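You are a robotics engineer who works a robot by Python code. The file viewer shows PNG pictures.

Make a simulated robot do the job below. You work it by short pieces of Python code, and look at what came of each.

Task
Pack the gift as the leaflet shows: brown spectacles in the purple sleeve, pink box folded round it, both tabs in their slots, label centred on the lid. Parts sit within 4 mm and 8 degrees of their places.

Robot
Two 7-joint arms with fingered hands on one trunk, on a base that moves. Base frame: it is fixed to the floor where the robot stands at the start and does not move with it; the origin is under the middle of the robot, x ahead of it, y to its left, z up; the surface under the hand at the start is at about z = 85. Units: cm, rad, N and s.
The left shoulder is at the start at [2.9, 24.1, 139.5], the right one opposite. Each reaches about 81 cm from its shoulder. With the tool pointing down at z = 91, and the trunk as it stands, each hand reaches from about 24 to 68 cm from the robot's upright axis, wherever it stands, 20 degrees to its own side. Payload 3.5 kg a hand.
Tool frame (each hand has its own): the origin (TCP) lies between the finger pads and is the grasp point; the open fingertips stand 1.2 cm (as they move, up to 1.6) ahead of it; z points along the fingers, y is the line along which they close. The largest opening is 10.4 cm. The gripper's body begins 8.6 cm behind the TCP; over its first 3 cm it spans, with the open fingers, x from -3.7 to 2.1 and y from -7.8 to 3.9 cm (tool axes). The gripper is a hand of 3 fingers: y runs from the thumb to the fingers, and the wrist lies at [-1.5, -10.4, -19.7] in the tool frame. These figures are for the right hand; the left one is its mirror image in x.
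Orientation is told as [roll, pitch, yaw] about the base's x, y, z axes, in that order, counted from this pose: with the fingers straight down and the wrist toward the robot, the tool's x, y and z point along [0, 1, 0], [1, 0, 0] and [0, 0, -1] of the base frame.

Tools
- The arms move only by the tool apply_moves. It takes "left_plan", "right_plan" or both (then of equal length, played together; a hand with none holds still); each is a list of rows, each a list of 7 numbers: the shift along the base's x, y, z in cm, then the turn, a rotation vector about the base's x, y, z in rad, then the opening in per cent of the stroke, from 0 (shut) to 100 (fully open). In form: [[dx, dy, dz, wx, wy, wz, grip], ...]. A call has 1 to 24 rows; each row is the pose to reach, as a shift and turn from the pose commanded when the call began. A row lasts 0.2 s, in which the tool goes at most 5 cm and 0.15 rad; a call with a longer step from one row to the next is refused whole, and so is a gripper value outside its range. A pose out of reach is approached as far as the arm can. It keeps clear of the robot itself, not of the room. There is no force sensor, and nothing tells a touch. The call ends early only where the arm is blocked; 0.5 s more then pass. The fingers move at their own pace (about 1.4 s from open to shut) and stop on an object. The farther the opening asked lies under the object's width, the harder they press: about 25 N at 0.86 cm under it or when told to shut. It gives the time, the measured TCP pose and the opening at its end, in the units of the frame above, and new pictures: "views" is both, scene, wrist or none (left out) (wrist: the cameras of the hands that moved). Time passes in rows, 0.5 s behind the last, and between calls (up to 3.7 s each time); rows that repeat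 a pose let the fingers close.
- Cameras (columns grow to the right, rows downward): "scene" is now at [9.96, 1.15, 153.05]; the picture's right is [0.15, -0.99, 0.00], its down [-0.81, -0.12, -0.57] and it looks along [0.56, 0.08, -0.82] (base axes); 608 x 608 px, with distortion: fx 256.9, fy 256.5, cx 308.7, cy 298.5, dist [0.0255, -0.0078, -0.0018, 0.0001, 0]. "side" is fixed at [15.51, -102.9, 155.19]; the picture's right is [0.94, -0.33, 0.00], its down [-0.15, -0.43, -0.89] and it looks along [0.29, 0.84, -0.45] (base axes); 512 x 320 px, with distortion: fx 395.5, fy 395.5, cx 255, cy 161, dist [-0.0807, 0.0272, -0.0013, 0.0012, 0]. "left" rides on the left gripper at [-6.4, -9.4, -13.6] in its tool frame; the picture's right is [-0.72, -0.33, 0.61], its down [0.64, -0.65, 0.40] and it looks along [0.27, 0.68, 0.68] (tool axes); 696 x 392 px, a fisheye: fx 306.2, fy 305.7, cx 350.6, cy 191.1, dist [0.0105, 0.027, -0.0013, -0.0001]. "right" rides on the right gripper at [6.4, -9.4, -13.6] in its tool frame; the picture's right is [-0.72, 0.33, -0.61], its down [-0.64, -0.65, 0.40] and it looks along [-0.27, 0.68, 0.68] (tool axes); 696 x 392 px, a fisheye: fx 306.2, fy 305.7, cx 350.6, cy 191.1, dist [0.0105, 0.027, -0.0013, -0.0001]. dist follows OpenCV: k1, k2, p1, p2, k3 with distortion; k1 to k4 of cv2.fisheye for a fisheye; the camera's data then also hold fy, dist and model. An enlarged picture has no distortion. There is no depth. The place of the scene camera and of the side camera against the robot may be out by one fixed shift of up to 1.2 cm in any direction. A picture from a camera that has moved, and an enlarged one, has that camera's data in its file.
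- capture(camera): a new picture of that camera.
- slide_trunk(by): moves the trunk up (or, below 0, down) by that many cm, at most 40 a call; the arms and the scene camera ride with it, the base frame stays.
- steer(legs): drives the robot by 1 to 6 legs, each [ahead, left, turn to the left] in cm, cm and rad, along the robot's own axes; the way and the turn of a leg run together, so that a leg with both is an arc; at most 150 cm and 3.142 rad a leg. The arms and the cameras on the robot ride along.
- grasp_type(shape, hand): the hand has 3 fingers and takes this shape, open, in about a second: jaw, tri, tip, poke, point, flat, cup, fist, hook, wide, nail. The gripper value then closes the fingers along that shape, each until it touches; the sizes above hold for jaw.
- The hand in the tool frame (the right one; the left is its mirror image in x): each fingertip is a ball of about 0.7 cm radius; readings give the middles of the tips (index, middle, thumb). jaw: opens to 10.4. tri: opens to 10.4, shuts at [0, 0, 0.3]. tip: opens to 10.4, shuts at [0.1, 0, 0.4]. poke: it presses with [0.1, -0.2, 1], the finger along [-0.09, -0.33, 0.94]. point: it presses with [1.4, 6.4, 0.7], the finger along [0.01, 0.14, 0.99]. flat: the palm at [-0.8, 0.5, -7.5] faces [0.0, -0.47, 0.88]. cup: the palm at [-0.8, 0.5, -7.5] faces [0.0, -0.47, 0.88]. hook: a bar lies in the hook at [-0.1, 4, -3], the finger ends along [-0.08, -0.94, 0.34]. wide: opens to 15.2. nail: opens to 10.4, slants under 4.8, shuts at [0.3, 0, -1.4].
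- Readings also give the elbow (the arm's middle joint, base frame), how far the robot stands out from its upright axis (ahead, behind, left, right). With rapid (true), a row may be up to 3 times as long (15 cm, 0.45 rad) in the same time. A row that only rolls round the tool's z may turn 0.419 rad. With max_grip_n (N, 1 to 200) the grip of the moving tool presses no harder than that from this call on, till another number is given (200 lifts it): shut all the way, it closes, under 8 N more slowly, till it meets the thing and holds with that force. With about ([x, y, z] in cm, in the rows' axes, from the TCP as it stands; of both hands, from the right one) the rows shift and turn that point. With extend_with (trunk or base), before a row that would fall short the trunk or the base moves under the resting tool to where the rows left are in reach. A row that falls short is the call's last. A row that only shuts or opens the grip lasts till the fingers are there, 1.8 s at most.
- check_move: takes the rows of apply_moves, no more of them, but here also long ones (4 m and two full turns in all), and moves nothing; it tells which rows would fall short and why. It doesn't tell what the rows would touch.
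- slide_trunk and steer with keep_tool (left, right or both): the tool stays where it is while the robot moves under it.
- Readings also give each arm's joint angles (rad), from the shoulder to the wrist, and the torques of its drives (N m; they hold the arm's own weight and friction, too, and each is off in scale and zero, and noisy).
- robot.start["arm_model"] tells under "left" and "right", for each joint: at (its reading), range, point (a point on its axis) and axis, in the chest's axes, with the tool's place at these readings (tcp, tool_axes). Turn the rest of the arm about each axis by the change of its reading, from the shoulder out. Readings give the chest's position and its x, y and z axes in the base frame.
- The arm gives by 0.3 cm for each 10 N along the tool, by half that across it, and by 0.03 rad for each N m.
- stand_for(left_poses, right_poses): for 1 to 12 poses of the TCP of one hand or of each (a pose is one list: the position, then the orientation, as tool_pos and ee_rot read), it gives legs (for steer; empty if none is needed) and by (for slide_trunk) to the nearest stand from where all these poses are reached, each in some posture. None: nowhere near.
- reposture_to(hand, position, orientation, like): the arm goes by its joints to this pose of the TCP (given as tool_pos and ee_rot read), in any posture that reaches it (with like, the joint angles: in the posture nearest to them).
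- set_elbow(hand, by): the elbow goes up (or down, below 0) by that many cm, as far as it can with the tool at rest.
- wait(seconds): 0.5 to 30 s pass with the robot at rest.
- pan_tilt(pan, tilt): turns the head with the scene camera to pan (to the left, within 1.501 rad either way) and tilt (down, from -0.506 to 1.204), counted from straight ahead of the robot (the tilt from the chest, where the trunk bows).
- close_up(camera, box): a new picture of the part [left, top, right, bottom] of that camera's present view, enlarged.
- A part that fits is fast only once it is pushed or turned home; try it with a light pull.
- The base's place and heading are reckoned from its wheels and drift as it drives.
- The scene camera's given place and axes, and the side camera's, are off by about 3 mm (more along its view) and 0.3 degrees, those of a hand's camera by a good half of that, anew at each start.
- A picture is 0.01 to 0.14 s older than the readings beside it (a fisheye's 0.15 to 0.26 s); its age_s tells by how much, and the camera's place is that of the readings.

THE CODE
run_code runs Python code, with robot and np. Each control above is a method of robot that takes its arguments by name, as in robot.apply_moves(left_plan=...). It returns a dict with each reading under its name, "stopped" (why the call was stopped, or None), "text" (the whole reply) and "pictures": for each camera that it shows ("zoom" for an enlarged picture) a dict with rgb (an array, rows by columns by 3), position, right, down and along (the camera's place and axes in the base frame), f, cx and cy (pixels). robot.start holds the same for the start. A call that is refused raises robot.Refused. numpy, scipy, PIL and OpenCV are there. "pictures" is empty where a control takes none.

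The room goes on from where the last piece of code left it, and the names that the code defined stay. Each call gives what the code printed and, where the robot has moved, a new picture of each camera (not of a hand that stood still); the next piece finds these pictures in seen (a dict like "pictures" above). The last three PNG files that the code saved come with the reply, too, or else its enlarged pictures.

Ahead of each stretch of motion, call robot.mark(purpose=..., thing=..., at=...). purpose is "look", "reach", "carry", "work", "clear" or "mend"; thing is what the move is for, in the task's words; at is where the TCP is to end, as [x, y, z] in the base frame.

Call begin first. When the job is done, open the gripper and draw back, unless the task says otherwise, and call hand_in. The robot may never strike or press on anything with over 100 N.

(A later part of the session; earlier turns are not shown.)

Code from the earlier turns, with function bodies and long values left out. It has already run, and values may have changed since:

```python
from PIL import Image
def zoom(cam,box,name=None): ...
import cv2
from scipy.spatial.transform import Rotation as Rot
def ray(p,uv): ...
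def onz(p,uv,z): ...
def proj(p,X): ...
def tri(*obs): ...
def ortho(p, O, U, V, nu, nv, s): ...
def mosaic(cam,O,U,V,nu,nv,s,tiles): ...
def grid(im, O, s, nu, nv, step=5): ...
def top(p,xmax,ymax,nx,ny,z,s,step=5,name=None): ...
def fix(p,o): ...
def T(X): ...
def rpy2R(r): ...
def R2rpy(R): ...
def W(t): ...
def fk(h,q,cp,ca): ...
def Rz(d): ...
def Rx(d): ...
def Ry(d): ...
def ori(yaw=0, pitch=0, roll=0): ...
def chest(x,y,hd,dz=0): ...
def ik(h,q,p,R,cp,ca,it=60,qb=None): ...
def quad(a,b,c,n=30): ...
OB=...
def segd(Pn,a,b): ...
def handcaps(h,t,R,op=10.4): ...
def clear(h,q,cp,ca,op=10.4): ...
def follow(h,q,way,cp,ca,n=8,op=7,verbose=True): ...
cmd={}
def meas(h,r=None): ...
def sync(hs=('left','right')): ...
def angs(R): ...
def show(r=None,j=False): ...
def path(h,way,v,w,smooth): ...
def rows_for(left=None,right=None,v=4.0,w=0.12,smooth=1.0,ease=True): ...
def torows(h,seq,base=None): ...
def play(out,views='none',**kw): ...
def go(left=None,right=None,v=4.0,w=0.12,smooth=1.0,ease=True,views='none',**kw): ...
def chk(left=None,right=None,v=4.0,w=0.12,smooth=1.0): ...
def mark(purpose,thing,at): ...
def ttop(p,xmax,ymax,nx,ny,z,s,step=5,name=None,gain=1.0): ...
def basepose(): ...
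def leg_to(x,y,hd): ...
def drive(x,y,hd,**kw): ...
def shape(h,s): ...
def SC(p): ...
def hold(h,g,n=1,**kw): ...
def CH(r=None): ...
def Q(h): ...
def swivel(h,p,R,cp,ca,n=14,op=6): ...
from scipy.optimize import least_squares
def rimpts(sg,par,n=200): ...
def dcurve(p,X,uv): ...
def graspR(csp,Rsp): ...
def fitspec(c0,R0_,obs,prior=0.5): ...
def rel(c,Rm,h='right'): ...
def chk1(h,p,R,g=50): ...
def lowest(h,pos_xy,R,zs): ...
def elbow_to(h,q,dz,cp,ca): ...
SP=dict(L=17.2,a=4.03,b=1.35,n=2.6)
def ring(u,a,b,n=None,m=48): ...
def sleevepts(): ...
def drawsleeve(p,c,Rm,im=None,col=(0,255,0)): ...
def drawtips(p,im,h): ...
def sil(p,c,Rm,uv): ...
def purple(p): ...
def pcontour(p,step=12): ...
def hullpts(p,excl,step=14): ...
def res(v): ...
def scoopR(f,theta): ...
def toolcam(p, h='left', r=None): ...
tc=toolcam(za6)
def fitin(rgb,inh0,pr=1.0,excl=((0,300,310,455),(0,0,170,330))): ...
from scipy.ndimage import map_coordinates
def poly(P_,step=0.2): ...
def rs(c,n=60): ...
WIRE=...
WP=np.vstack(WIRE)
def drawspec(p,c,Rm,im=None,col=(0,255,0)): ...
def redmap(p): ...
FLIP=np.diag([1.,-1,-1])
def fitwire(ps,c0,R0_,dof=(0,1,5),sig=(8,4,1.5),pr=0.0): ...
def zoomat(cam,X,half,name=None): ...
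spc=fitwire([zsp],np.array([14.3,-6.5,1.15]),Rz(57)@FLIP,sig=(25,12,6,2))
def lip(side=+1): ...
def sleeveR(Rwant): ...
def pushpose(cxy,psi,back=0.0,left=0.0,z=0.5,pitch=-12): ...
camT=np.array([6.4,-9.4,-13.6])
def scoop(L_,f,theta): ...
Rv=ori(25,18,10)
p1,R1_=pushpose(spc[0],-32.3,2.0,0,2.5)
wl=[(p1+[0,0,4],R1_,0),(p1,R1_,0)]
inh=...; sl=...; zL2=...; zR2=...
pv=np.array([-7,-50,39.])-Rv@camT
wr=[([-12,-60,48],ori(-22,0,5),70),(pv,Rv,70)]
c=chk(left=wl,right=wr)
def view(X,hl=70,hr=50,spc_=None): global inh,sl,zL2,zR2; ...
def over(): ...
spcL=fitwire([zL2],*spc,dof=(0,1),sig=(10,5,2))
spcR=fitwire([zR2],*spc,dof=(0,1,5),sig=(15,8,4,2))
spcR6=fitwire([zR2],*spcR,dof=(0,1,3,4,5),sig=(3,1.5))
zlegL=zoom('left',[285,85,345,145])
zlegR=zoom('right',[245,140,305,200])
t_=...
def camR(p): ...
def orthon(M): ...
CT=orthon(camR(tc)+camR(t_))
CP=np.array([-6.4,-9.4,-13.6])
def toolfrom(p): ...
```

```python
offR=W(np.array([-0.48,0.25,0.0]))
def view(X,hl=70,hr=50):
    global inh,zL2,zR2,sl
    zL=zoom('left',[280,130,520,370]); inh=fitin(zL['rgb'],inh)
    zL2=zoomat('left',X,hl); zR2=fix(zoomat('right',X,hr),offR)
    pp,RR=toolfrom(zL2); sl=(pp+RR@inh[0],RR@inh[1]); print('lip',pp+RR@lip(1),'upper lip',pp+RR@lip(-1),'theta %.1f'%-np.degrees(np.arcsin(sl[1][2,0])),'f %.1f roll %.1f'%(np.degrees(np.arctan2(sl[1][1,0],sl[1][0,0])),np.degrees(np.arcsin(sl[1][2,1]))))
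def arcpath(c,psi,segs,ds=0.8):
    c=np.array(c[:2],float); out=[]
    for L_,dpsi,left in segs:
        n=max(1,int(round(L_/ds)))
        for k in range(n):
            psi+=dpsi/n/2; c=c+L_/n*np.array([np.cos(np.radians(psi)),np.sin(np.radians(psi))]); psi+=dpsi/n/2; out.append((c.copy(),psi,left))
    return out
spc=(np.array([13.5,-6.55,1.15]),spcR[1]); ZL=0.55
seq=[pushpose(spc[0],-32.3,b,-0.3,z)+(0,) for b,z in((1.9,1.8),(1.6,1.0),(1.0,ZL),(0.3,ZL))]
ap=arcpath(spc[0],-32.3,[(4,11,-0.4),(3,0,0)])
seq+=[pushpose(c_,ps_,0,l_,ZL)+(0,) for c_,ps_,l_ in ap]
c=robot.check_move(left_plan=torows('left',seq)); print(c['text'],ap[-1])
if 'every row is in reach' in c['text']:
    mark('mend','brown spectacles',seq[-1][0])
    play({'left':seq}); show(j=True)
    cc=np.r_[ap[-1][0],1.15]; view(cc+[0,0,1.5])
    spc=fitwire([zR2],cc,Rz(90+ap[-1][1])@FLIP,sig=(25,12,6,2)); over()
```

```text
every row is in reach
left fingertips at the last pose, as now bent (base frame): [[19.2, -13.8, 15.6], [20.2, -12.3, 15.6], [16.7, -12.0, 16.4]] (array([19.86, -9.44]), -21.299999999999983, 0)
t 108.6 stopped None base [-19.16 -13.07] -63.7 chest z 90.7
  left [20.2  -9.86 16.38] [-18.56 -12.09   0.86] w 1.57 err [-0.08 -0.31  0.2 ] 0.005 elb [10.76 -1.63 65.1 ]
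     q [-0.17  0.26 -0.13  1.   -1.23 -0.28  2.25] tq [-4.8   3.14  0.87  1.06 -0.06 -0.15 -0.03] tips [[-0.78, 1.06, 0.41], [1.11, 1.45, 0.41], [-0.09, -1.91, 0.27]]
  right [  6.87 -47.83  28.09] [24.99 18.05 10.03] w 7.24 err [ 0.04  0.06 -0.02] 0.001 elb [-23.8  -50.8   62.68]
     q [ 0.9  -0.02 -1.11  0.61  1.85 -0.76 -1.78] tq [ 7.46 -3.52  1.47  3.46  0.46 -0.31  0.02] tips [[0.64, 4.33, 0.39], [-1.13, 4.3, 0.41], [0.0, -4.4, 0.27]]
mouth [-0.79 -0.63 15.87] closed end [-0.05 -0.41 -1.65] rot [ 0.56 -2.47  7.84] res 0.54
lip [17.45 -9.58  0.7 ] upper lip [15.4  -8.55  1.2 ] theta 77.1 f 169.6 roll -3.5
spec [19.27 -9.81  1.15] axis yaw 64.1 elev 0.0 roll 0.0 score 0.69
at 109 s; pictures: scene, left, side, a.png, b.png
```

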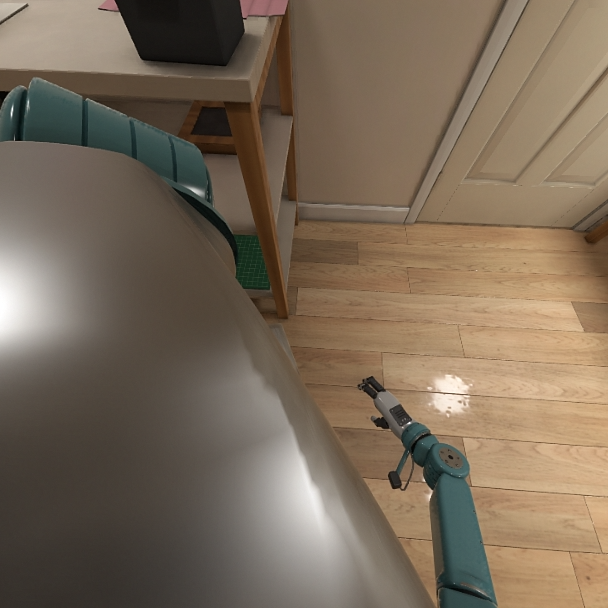

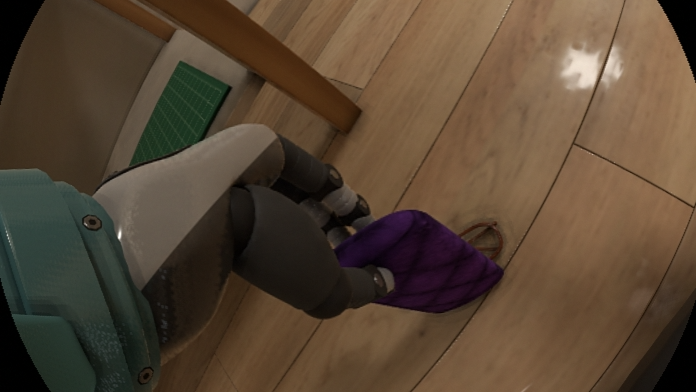

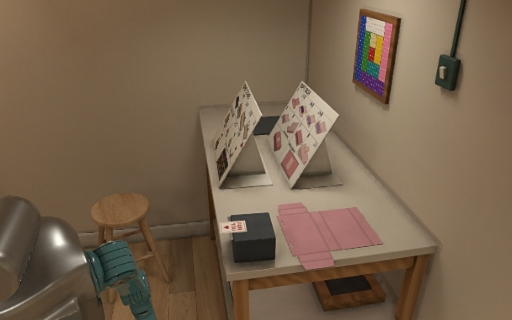

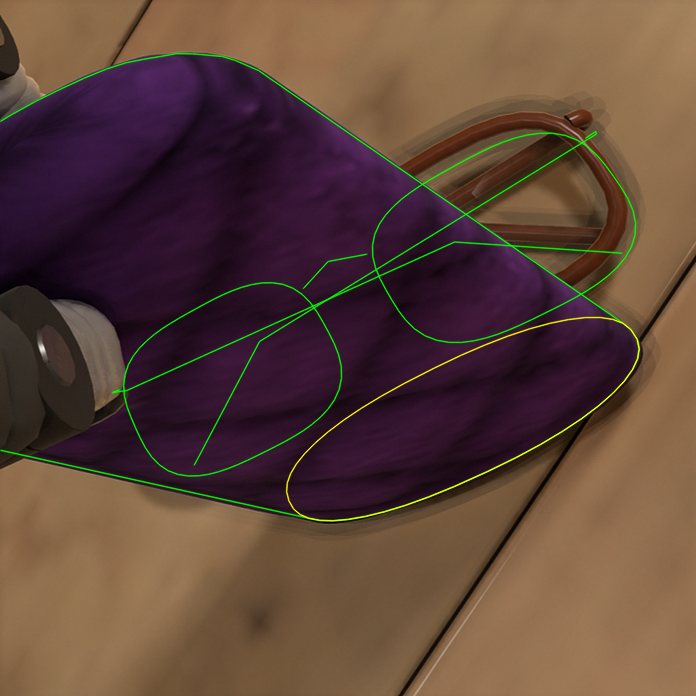

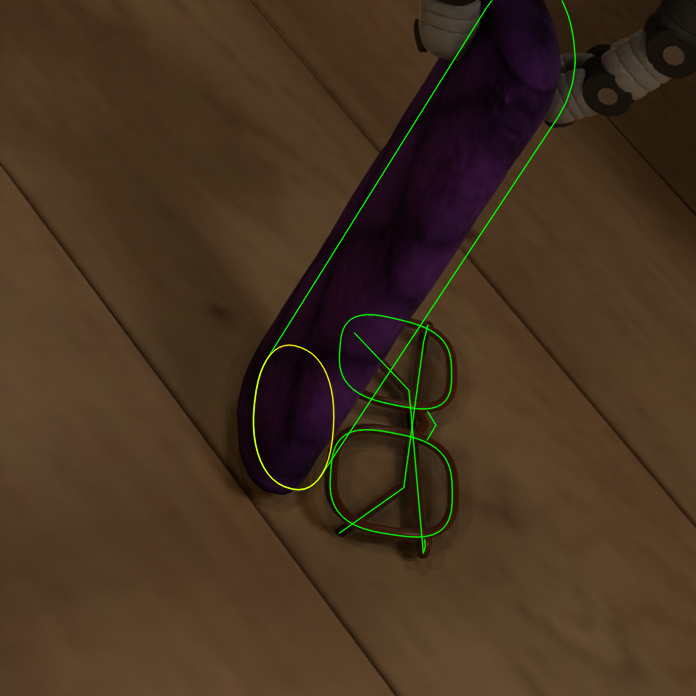

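```python
def bright(p,g=2.2,gam=0.8): return np.clip(255*(p['rgb']/255.*g)**gam,0,255).astype(np.uint8)
z1_=fix(zoomat('right',sl[0]+[0,0,0],28),offR); z2_=zoomat('left',sl[0]+[-1,1,0],60)
Image.fromarray(bright(z1_,2.6)).save('a.png'); Image.fromarray(bright(z2_,1.8)).save('b.png')
z3_=fix(zoomat('right',meas('left')[0],30),offR); Image.fromarray(bright(z3_,2.4)).save('c.png')
```

```text
at 109 s; pictures: a.png, b.png, c.png
```

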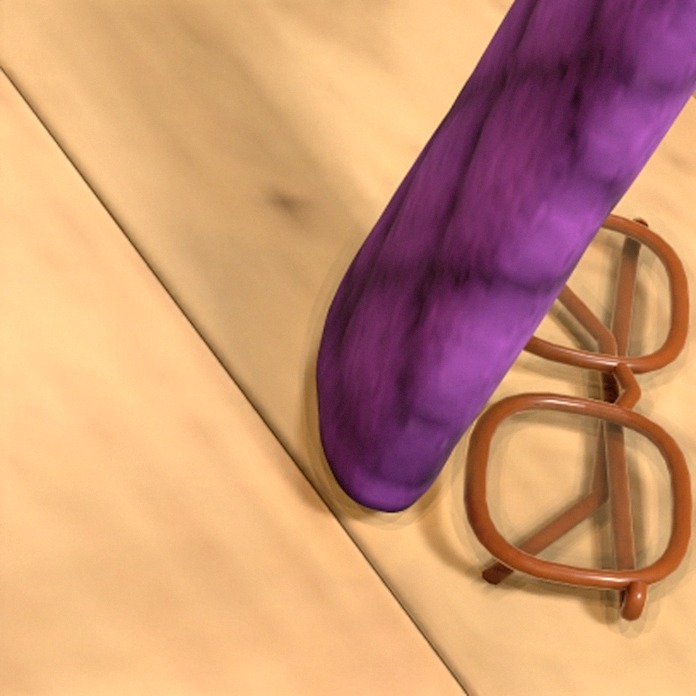

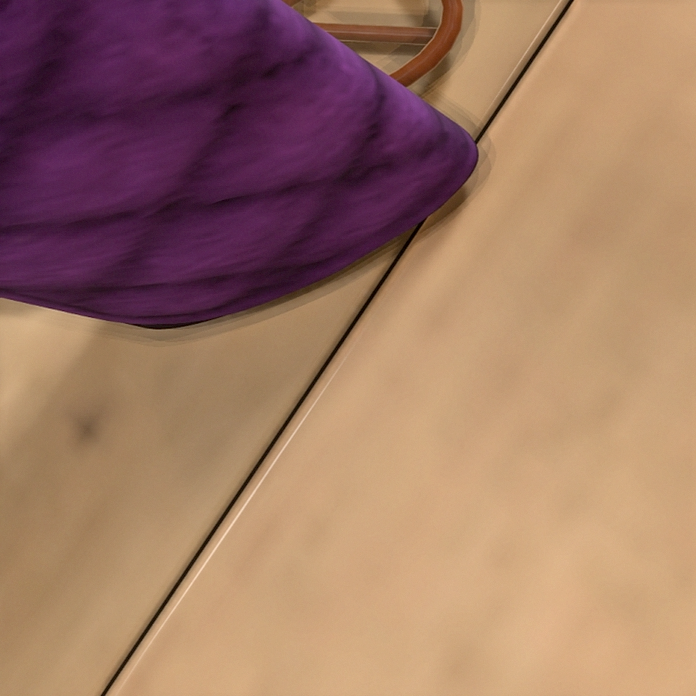

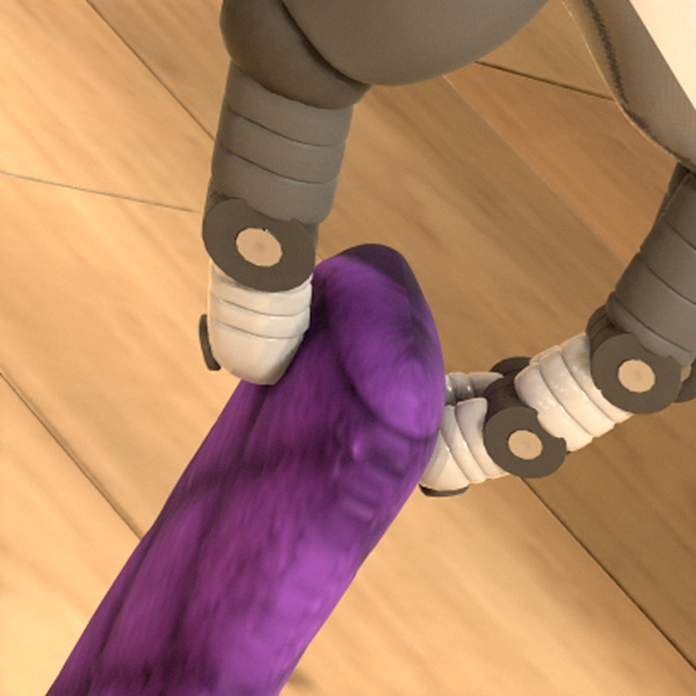

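```python
def alignR(p,sl,excl=(),near=7.0):
    c=hullpts(p,list(excl)+[(0,0,696,3),(0,692,696,696),(0,0,3,696),(692,0,696,696)],6)
    m=proj(p,W(sl[0]))[0]; s_=p['f']/np.linalg.norm(W(sl[0])-p['position']); c=c[np.linalg.norm(c-m,axis=1)<near*s_]
    f=lambda v: sil(fix(p,v[0]*p['right']+v[1]*p['down']),*sl,c)
    s=least_squares(f,[0.01,0.01],loss='soft_l1'); o=s.x[0]*p['right']+s.x[1]*p['down']; print('align',s.x,'res %.2f'%np.abs(s.fun).mean()); return o
o=alignR(z1_,sl); q=fix(z1_,o)
X,e=tri((q,(281,201)),(z2_,(87,428))); print('knot',T(X),e)
for z in(-0.4,0,0.4,0.8): print(z,T(onz(q,[(130,245),(400,600)],z))[:,0],T(onz(z2_,[(510,85),(200,555)],z))[:,0], T(onz(q,[(130,245),(400,600)],z))[:,1],T(onz(z2_,[(510,85),(200,555)],z))[:,1])
print('hinge',T(tri((q,(634,598)),(zL2,(580,118)))[0]))
ringw=ring(0,SP['a'],SP['b'])@sl[1].T+sl[0]; print('lowest',ringw[np.argmin(ringw[:,2])])
zR3=fix(zR2,o); spc2=fitwire([zR3,zL2],*spc,dof=(0,1,2,3,4,5),sig=(8,4,2))
q2=dict(q); q2['rgb']=bright(q,2.4); Image.fromarray(drawsleeve(q2,*sl,drawspec(q2,*spc2))).save('a.png'); Image.fromarray(drawspec(zL2,*spc2)).save('b.png')
```

```text
align [ 0.56 -0.08] res 1.40
knot [17.37 -2.49  0.18] [0.06 0.06]
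-0.4 [14.48 14.84] [14.66 14.28] [ -3.19 -13.94] [-14.15  -2.02]
0 [14.26 14.61] [14.63 14.25] [ -3.66 -14.3 ] [-14.15  -2.17]
0.4 [14.05 14.39] [14.6  14.23] [ -4.13 -14.67] [-14.15  -2.32]
0.8 [13.83 14.17] [14.57 14.2 ] [ -4.61 -15.03] [-14.15  -2.47]
hinge [ 17.75 -16.13   1.23]
lowest [18.53 -6.69  0.58]
spec [ 19.65 -10.01   1.38] axis yaw 64.0 elev -0.2 roll -0.5 score 0.43
at 109 s; pictures: a.png, b.png
```

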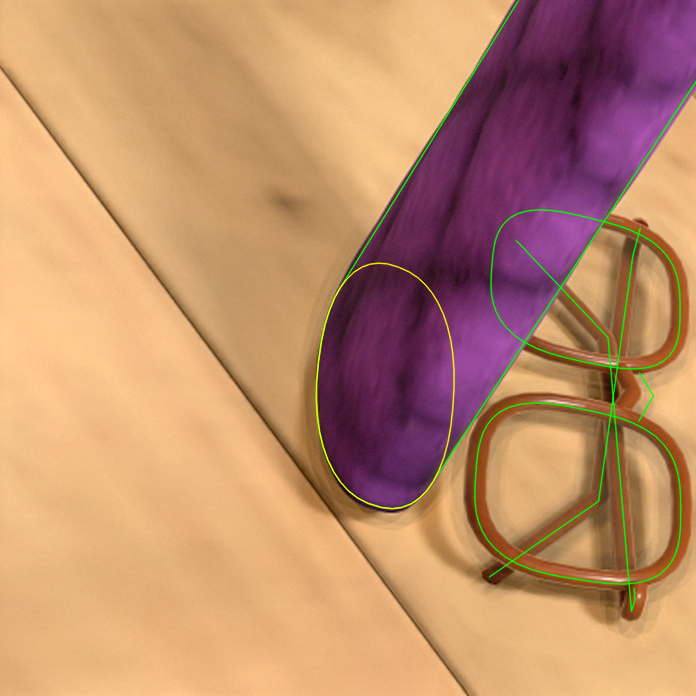

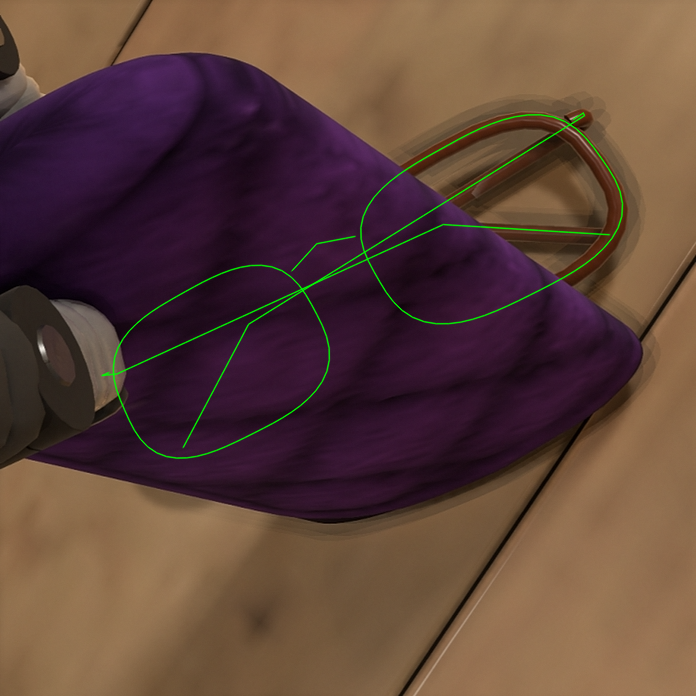

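```python
offR=offR+o
def bias():  # measured minus commanded position of the left tool, by the picture
    return toolfrom(zL2)[0]-cmd['left'][0]
def dopush(segs,ZL=0.85,pre=(),ds=0.8,go_=True):
    global spc
    psi=np.degrees(np.arctan2(spc[1][1,0],spc[1][0,0]))-90; b=bias()*[1,1,0.5]
    ap=arcpath(spc[0],psi,segs,ds)
    seq=[pushpose(spc[0],psi,bk,lf,ZL) for bk,lf in pre]+[pushpose(c_,ps_,0,l_,ZL) for c_,ps_,l_ in ap]
    seq=[(p_-b,R_,0) for p_,R_ in seq]
    c=robot.check_move(left_plan=torows('left',seq[:24])); print(c['text'].split('\n')[0],ap[-1],len(seq))
    if go_ and 'every row is in reach' in c['text']:
        mark('mend','brown spectacles',seq[-1][0])
        play({'left':seq}); show(j=True)
        cc=np.r_[ap[-1][0],1.38]; view(cc+[0,0,1.5])
        spc=fitwire([zR2],cc,Rz(90+ap[-1][1])@FLIP,sig=(25,12,6,2)); over()
spc=(spc2[0],Rz(64)@FLIP)
dopush([(4,8,-0.3),(3.2,0,0)],pre=[(0.2,0)])
```

```text
every row is in reach (array([ 26.4, -12.5]), np.float64(-17.999999999999993), 0) 10
t 111.0 stopped None base [-19.16 -13.07] -63.7 chest z 90.7
  left [ 26.95 -12.51  16.44] [-10.08 -11.34   4.01] w 1.58 err [ 0.02 -0.17 -0.03] 0.003 elb [14.45 -3.41 64.17]
     q [-0.06  0.36 -0.18  1.03 -0.65 -0.41  1.86] tq [-3.31  4.36  1.58  1.54 -0.22 -0.11  0.02] tips [[-0.78, 1.06, 0.41], [1.11, 1.45, 0.41], [-0.17, -2.17, 0.28]]
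  right [  6.86 -47.84  28.09] [24.99 18.05 10.03] w 7.24 err [ 0.03  0.06 -0.02] 0.001 elb [-23.8  -50.8   62.68]
     q [ 0.9  -0.02 -1.11  0.61  1.85 -0.76 -1.78] tq [ 7.54 -3.75  1.48  3.32  0.47 -0.31  0.02] tips [[0.64, 4.33, 0.39], [-1.13, 4.3, 0.41], [0.0, -4.4, 0.27]]
mouth [-0.69 -0.46 15.92] closed end [-0.14 -0.43 -1.61] rot [ 0.06 -1.8   3.25] res 0.54
lip [ 24.74 -11.69   0.78] upper lip [ 22.5  -11.16   1.25] theta 78.4 f 159.5 roll 1.4
spec [ 27.43 -12.28   1.38] axis yaw 70.2 elev 0.0 roll 0.0 score 0.30
at 111 s; pictures: scene, left, side, a.png, b.png
```

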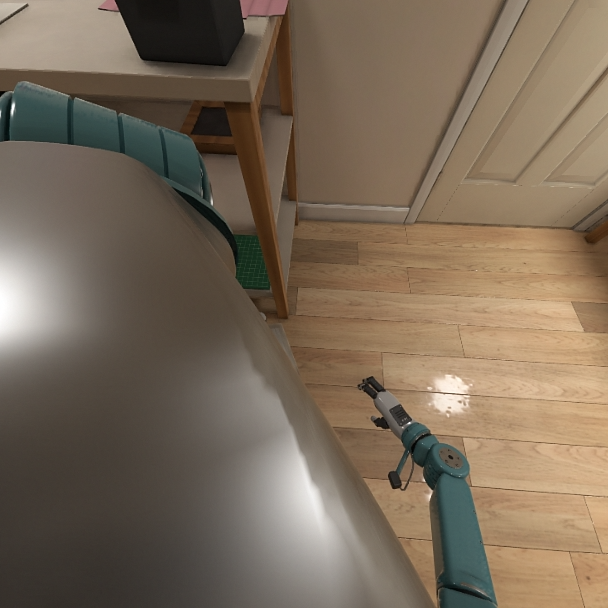

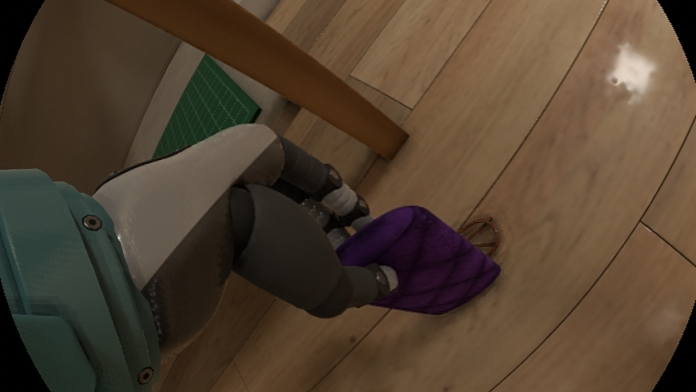

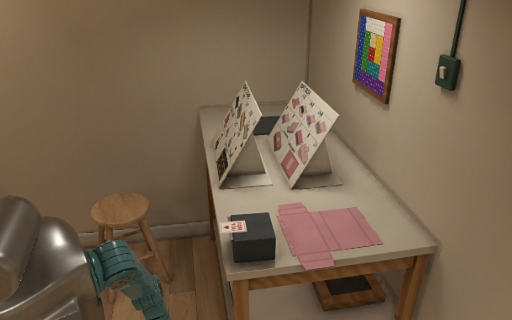

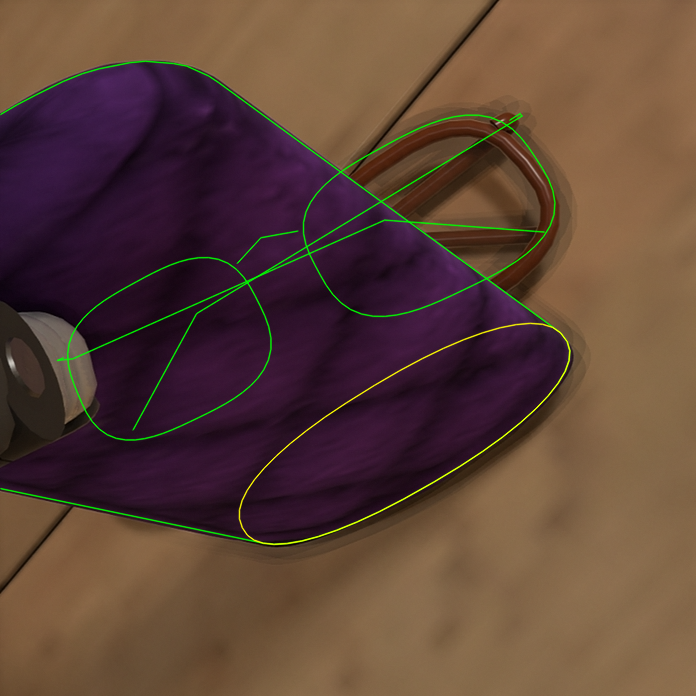

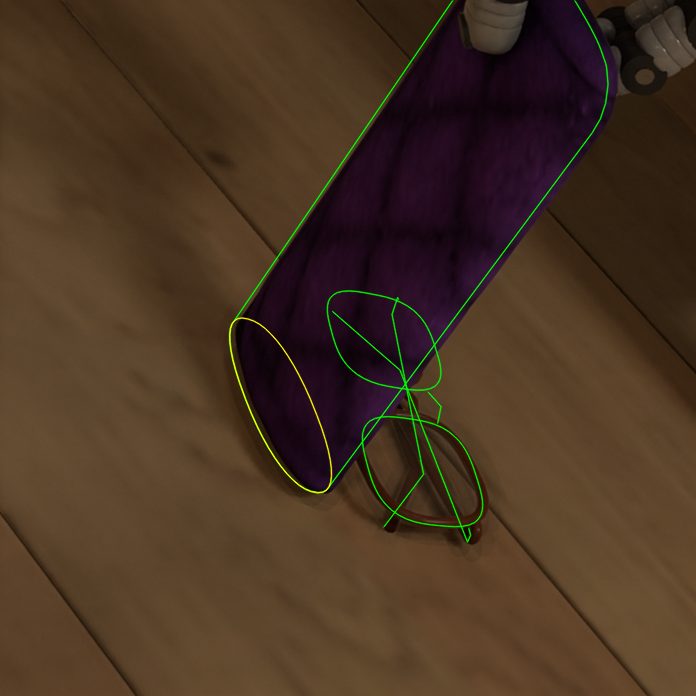

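```python
def full(c0,R0s,sig=(10,5,2),hl=60,hr=30,al=True):
    global spc,zL2,zR2,offR
    X=(c0+sl[0])/2
    zL2=zoomat('left',X,hl); zR2=fix(zoomat('right',X,hr),offR)
    if al: o=alignR(zR2,sl); zR2=fix(zR2,o); offR=offR+o
    best=None
    for R_ in R0s:
        s_=fitwire([zL2,zR2],c0,R_,dof=(0,1,2,3,4,5),sig=sig,pr=0.0005)
        sc_=sum(map_coordinates(cv2.GaussianBlur(redmap(p),(0,0),2),proj(p,W(WP@s_[1].T+s_[0]))[:,::-1].T,order=1).mean() for p in(zL2,zR2))
        if best is None or sc_>best[0]: best=(sc_,s_)
    spc=best[1]; over()
def over():
    for p,n,g in((zL2,'a.png',1.7),(zR2,'b.png',2.4)):
        q=dict(p); q['rgb']=bright(p,g); Image.fromarray(drawsleeve(q,*sl,drawspec(q,*spc))).save(n)
full(np.array([27.2,-12.4,1.38]),[Rz(74)@Rx(a)@FLIP for a in(-15,0,15)])
```

```text
align [-0.23  0.01] res 1.83
spec [ 27.77 -12.3    0.06] axis yaw 64.3 elev -12.4 roll 3.4 score 0.25
spec [ 27.78 -12.3    0.06] axis yaw 64.3 elev -12.4 roll 3.1 score 0.25
spec [ 27.78 -12.3    0.07] axis yaw 64.3 elev -12.4 roll 3.1 score 0.25
at 111 s; pictures: a.png, b.png
```

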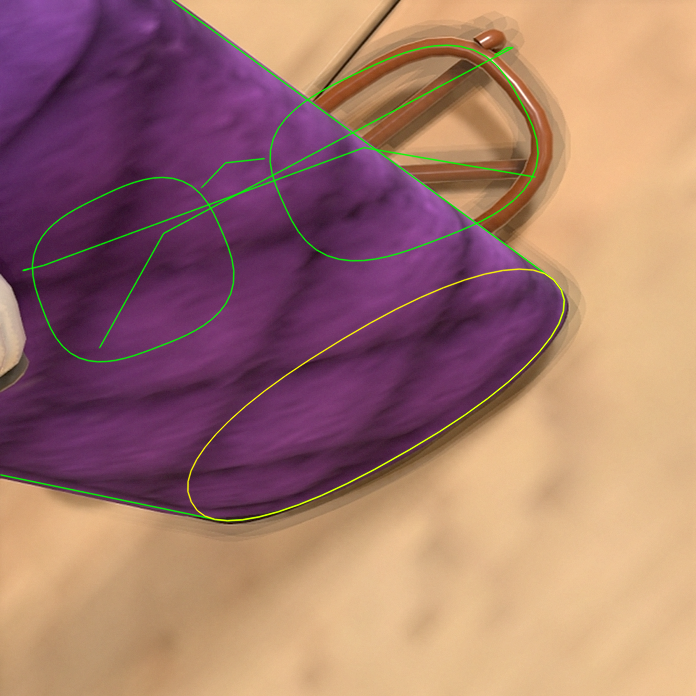

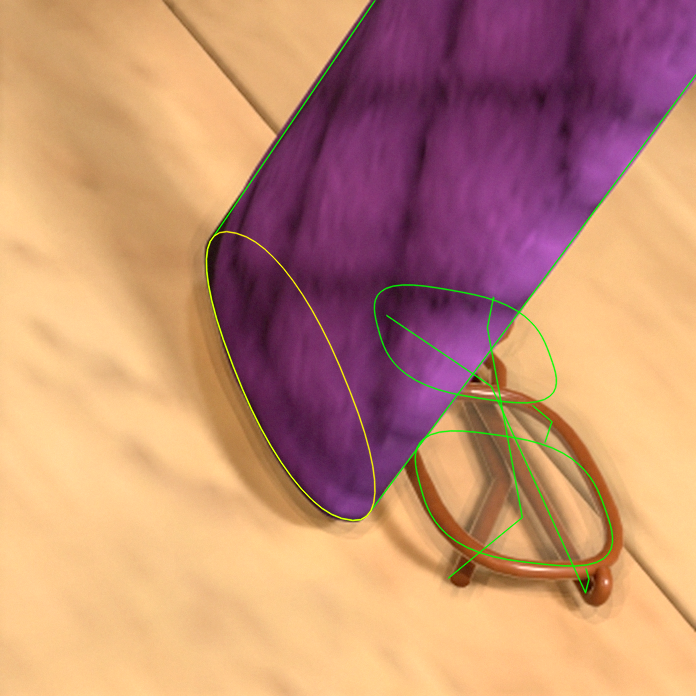

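```python
from scipy.spatial import cKDTree
WIRE[4]=poly([(-.85,.9,0),(0,1.2,0),(.85,.9,0)])
WD=np.vstack([rs(w_,max(20,int(np.linalg.norm(np.diff(w_,axis=0),axis=1).sum()/0.05))) for w_ in WIRE]); WP=np.vstack(WIRE)
def redpts(p,c0,R0_,reach=1.6,n=500,excl=()):
    m=(cv2.GaussianBlur(redmap(p),(0,0),1.0)>0.55).astype(np.uint8); m=cv2.morphologyEx(m,cv2.MORPH_OPEN,np.ones((4,4),np.uint8))
    m[cv2.dilate(purple(p).astype(np.uint8),np.ones((5,5),np.uint8))>0]=0
    for poly_ in excl: cv2.fillPoly(m,[np.array(poly_,np.int32)],0)
    uv=np.argwhere(m)[:,::-1].astype(float); s_=p['f']/((W(c0)-p['position'])@p['along'])
    d=cKDTree(proj(p,W(WD@R0_.T+c0))).query(uv)[0]; uv=uv[d<reach*s_]
    return uv[np.random.default_rng(0).permutation(len(uv))[:n]],s_
def fitred(ps,c0,R0_,dof=(0,1,2,3,4,5),pr=(.05,.05,.05,.3,.3,.3),reach=1.6,excl=None):
    D=[redpts(p,c0,R0_,reach,excl=(excl[i] if excl else ())) for i,p in enumerate(ps)]
    def pose(u):
        w=np.zeros(6); w[list(dof)]=u; return c0+w[:3],R0_@Rot.from_rotvec(w[3:]).as_matrix(),w
    def f(u):
        c,Rm,w=pose(u); X=W(WD@Rm.T+c)
        return np.concatenate([cKDTree(proj(p,X)).query(uv)[0]/s_ for p,(uv,s_) in zip(ps,D) if len(uv)]+[w*np.array(pr)])
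    s=least_squares(f,np.zeros(len(dof))+1e-3,loss='soft_l1',f_scale=0.2,diff_step=None,x_scale=np.array([1,1,1,.2,.2,.2])[list(dof)],jac=lambda u:np.stack([(f(u+d_)-f(u-d_))/(2*np.abs(d_).max()) for d_ in np.diag(np.array([.02,.02,.02,.005,.005,.005])[list(dof)])],1))
    c,Rm,w=pose(s.x); print('spec',c,'axis yaw %.1f elev %.1f roll %.1f'%(np.degrees(np.arctan2(Rm[1,0],Rm[0,0])),np.degrees(np.arcsin(Rm[2,0])),np.degrees(np.arcsin(Rm[2,1]))),'mean %.3f'%s.fun[:-6].mean(),[len(d_[0]) for d_ in D]); return c,Rm
for a in(-15,0,15): s_=fitred([zL2,zR2],np.array([27.0,-12.4,1.38]),Rz(74)@Rx(a)@FLIP)
spc=s_; over()
```

```text
spec [ 26.74 -11.9    1.45] axis yaw 77.5 elev 1.3 roll 0.4 mean 0.104 [500, 500]
spec [ 26.73 -11.9    1.45] axis yaw 77.5 elev 1.3 roll 0.4 mean 0.104 [500, 500]
spec [ 26.73 -11.9    1.45] axis yaw 77.5 elev 1.3 roll 0.4 mean 0.104 [500, 500]
at 111 s; pictures: a.png, b.png
```

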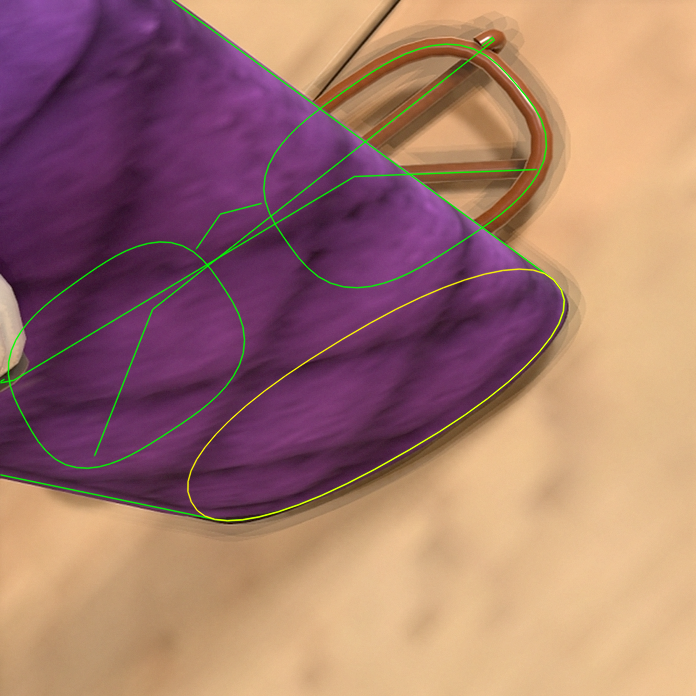

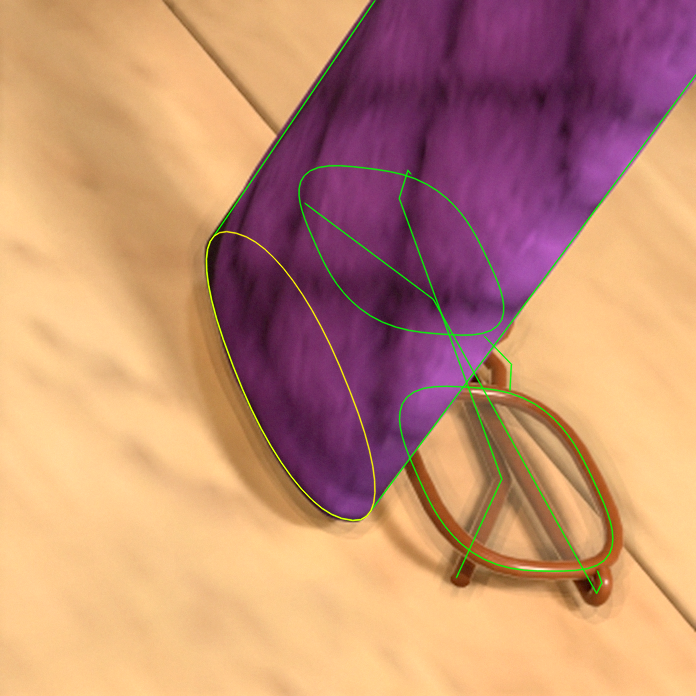

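```python
spc=(np.array([26.74,-11.9,1.38]),Rz(77.5)@FLIP)
cp,ca=CH(); b=bias()*[1,1,0.5]; print(b)
def sleeveclear(p,R):
    c=p+R@inh[0]; Rm=R@inh[1]; X=np.vstack([ring(u,SP['a'],SP['b'],m=24) for u in np.linspace(-16,0,9)])@Rm.T+c
    return cKDTree(OB['leg']).query(X)[0].min()
ap=arcpath(spc[0],-12.5,[(8.2,-75,3.0)],0.5); q=Q('left')
for c_,ps_,l_ in ap[::2]+[ap[-1]]:
    p_,R_=pushpose(c_,ps_,-0.05,l_,0.85,-10); q,ep,er,pts=ik('left',q,p_,R_,cp,ca)
    print(c_,round(ps_),q,round(ep,2),clear('left',q,cp,ca,2),round(sleeveclear(p_,R_),1))
```

```text
[ 0.13 -0.1   0.04]
[ 27.24 -12.03] -17 [-0.1   0.32 -0.01  0.93 -0.98 -0.21  2.02] 0.0 (np.float64(7.3), 'fing', 'leg') 11.5
[ 28.19 -12.41] -27 [-0.07  0.31  0.09  0.88 -1.22 -0.07  2.03] 0.0 (np.float64(6.1), 'fing', 'leg') 9.6
[ 29.06 -12.94] -36 [-0.01  0.23  0.36  0.83 -1.41  0.16  1.82] 0.0 (np.float64(4.9), 'fing', 'leg') 7.8
[ 29.84 -13.61] -45 [ 0.05  0.24  0.43  0.77 -1.4   0.28  1.61] 0.0 (np.float64(3.5), 'fing', 'leg') 6.1
[ 30.5 -14.4] -55 [ 0.1   0.28  0.43  0.71 -1.4   0.37  1.46] 0.0 (np.float64(2.3), 'palm', 'leg') 4.7
[ 31.02 -15.28] -64 [ 0.15  0.31  0.42  0.65 -1.41  0.46  1.33] 0.0 (np.float64(1.5), 'palm', 'leg') 3.6
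[ 31.39 -16.23] -73 [ 0.21  0.35  0.39  0.58 -1.42  0.53  1.21] 0.0 (np.float64(1.4), 'palm', 'leg') 2.8
[ 31.6  -17.23] -83 [ 0.27  0.38  0.35  0.52 -1.45  0.6   1.1 ] 0.0 (np.float64(1.5), 'palm', 'leg') 1.8
[ 31.64 -17.74] -88 [ 0.3   0.39  0.33  0.48 -1.46  0.63  1.05] 0.0 (np.float64(1.1), 'wrist', 'leg') 1.5
at 111 s; pictures: none, as the robot has not moved
```

```python
def run(seq,thing='brown spectacles',purpose='mend',**kw):
    c=robot.check_move(left_plan=torows('left',seq[:24])); t_=c['text'].split('\n')[0]
    if 'every row is in reach' not in t_: print(t_); raise RuntimeError('not in reach')
    mark(purpose,thing,seq[-1][0]); play({'left':seq},**kw); show(j=True)
def measure(c0,R0_,dof=(0,1,2,3,4,5),hl=62,hr=32,excl=None,reach=1.6,exR=()):
    global spc,zL2,zR2,offR,inh,sl
    zL=zoom('left',[280,130,520,370]); inh=fitin(zL['rgb'],inh)
    pp,RR=toolfrom(zL); sl=(pp+RR@inh[0],RR@inh[1])
    print('lip',pp+RR@lip(1),'upper lip',pp+RR@lip(-1),'theta %.1f'%-np.degrees(np.arcsin(sl[1][2,0])),'f %.1f roll %.1f'%(np.degrees(np.arctan2(sl[1][1,0],sl[1][0,0])),np.degrees(np.arcsin(sl[1][2,1]))))
    X=(c0+sl[0])/2
    zL2=zoomat('left',X,hl); zR2=fix(zoomat('right',X,hr),offR)
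    o=alignR(zR2,sl,exR); zR2=fix(zR2,o); offR=offR+o
    spc=fitred([zL2,zR2],c0,R0_,dof,excl=excl,reach=reach); over()
ap=arcpath(spc[0],-12.5,[(4.1,-40,3.1)],0.45)
seq=[pushpose(spc[0],-12.5,bk,lf,0.9,-10) for bk,lf in((0.45,0.8),(0.5,2.2),(0.3,3.1))]+[pushpose(c_,ps_,-0.05,l_,0.85,-10) for c_,ps_,l_ in ap]
print(ap[-1]); run([(p_-b,R_,0) for p_,R_ in seq])
measure(np.r_[ap[-1][0],1.38],Rz(90+ap[-1][1])@FLIP,reach=2.5)
```

```text
(array([ 30.13, -14.06]), -52.499999999999986, 3.1)
t 114.0 stopped None base [-19.16 -13.07] -63.7 chest z 90.67
  left [ 32.55 -12.12  16.64] [-49.21  -9.91   2.46] w 1.54 err [-0.13 -0.11  0.  ] 0.002 elb [15.06 -6.94 62.71]
     q [ 0.08  0.26  0.43  0.73 -1.39  0.35  1.48] tq [-2.68  5.53  1.66  1.92  0.17  0.11  0.05] tips [[-0.78, 1.06, 0.41], [1.11, 1.45, 0.41], [-0.22, -2.01, 0.29]]
  right [  6.86 -47.84  28.09] [24.99 18.05 10.03] w 7.24 err [ 0.03  0.06 -0.02] 0.001 elb [-23.68 -50.89  62.91]
     q [ 0.9  -0.02 -1.11  0.62  1.85 -0.76 -1.78] tq [ 7.49 -3.55  1.67  3.4   0.44 -0.3   0.02] tips [[0.64, 4.33, 0.39], [-1.13, 4.3, 0.41], [0.0, -4.4, 0.27]]
mouth [-0.64 -0.4  15.95] closed end [-0.1  -0.38 -1.59] rot [ 0.02 -1.75  4.3 ] res 0.58
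lip [ 31.39 -10.64   0.88] upper lip [30.02 -8.78  1.28] theta 80.1 f 126.6 roll -0.0
align [-0.05  0.05] res 2.20
spec [ 30.42 -14.11   1.15] axis yaw 37.5 elev 0.6 roll -1.1 mean 0.099 [500, 500]
at 114 s; pictures: scene, left, side, a.png, b.png
```

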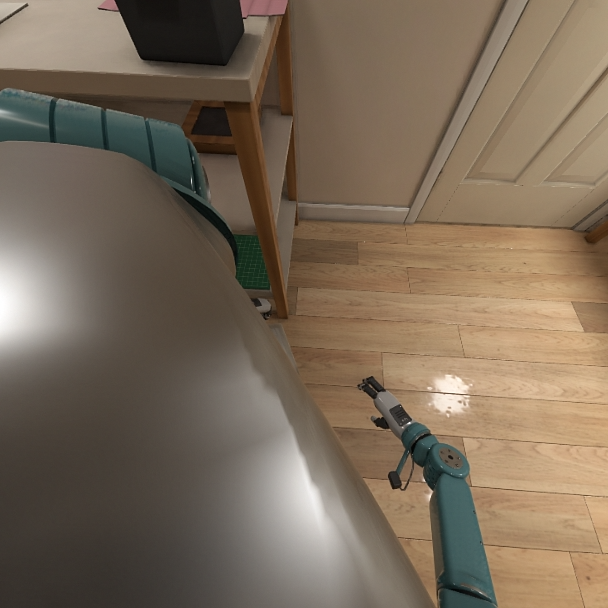

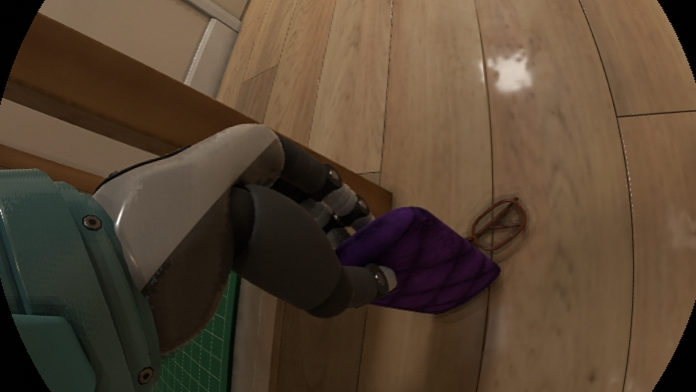

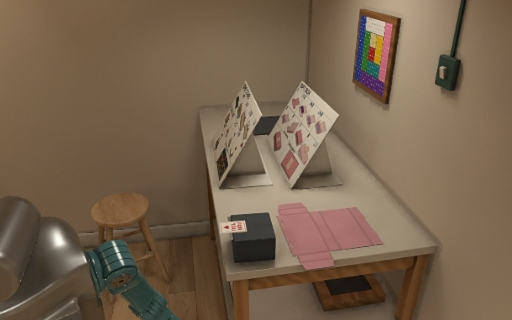

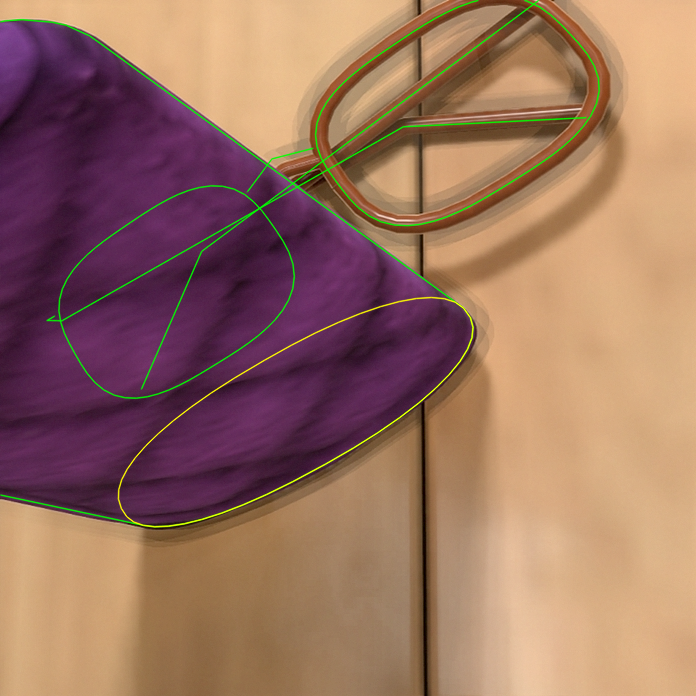

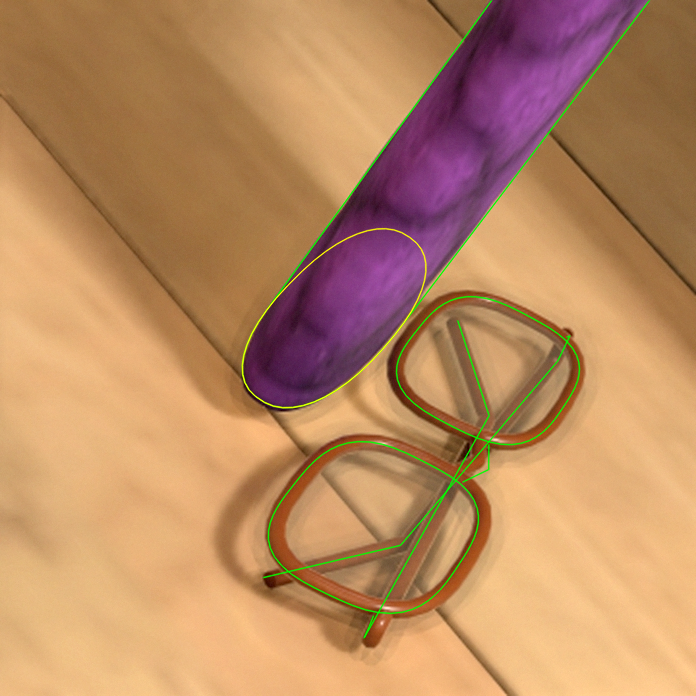

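```python
b=bias()*[1,1,0.5]; spc=(np.array([30.4,-14.1,1.38]),Rz(37.5)@FLIP)
ap=arcpath(spc[0],-52.5,[(3.9,-35,2.8)],0.45)
seq=[pushpose(spc[0],-52.5,0.15,2.9,0.9,-9)]+[pushpose(c_,ps_,0.0,l_,0.85,-8) for c_,ps_,l_ in ap]
seq+=[pushpose(ap[-1][0],ap[-1][1],0.6,2.6,1.2,-8),pushpose(ap[-1][0],ap[-1][1],1.6,1.5,2.6,-8),pushpose(ap[-1][0],ap[-1][1],2.2,-0.5,4.0,-8)]
print(ap[-1]); run([(p_-b,R_,0) for p_,R_ in seq])
measure(np.r_[ap[-1][0],1.38],Rz(90+ap[-1][1])@FLIP,reach=1.5)
```

```text
(array([ 31.71, -17.71]), -87.49999999999997, 2.8)
t 117.1 stopped None base [-19.16 -13.07] -63.7 chest z 90.69
  left [ 31.13 -15.16  20.1 ] [-83.02  -7.73   2.46] w 1.61 err [-0.11 -0.3   0.23] 0.004 elb [15.22 -3.97 63.82]
     q [-0.03  0.33  0.34  0.97 -1.53  0.58  1.3 ] tq [-2.59  4.71  2.65  2.15  0.34  0.3  -0.01] tips [[-0.75, 1.05, 0.25], [1.04, 1.34, 0.53], [-0.16, -2.08, 0.28]]
  right [  6.87 -47.83  28.09] [24.99 18.05 10.03] w 7.24 err [ 0.04  0.06 -0.02] 0.001 elb [-23.28 -51.1   62.99]
     q [ 0.9  -0.02 -1.11  0.62  1.85 -0.76 -1.78] tq [ 7.62 -3.35  1.28  3.66  0.39 -0.21  0.06] tips [[0.64, 4.33, 0.39], [-1.13, 4.3, 0.41], [0.0, -4.4, 0.27]]
mouth [-0.5  -0.19 15.91] closed end [-0.09 -0.51 -1.63] rot [-1.09 -1.29  3.79] res 0.46
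lip [ 31.13 -13.75   4.22] upper lip [ 31.   -11.42   4.5 ] theta 83.2 f 87.5 roll 0.7
align [-0.1  -0.04] res 3.16
spec [ 32.01 -18.08   1.26] axis yaw 3.6 elev 1.6 roll 0.5 mean 0.094 [500, 500]
at 117 s; pictures: scene, left, side, a.png, b.png
```

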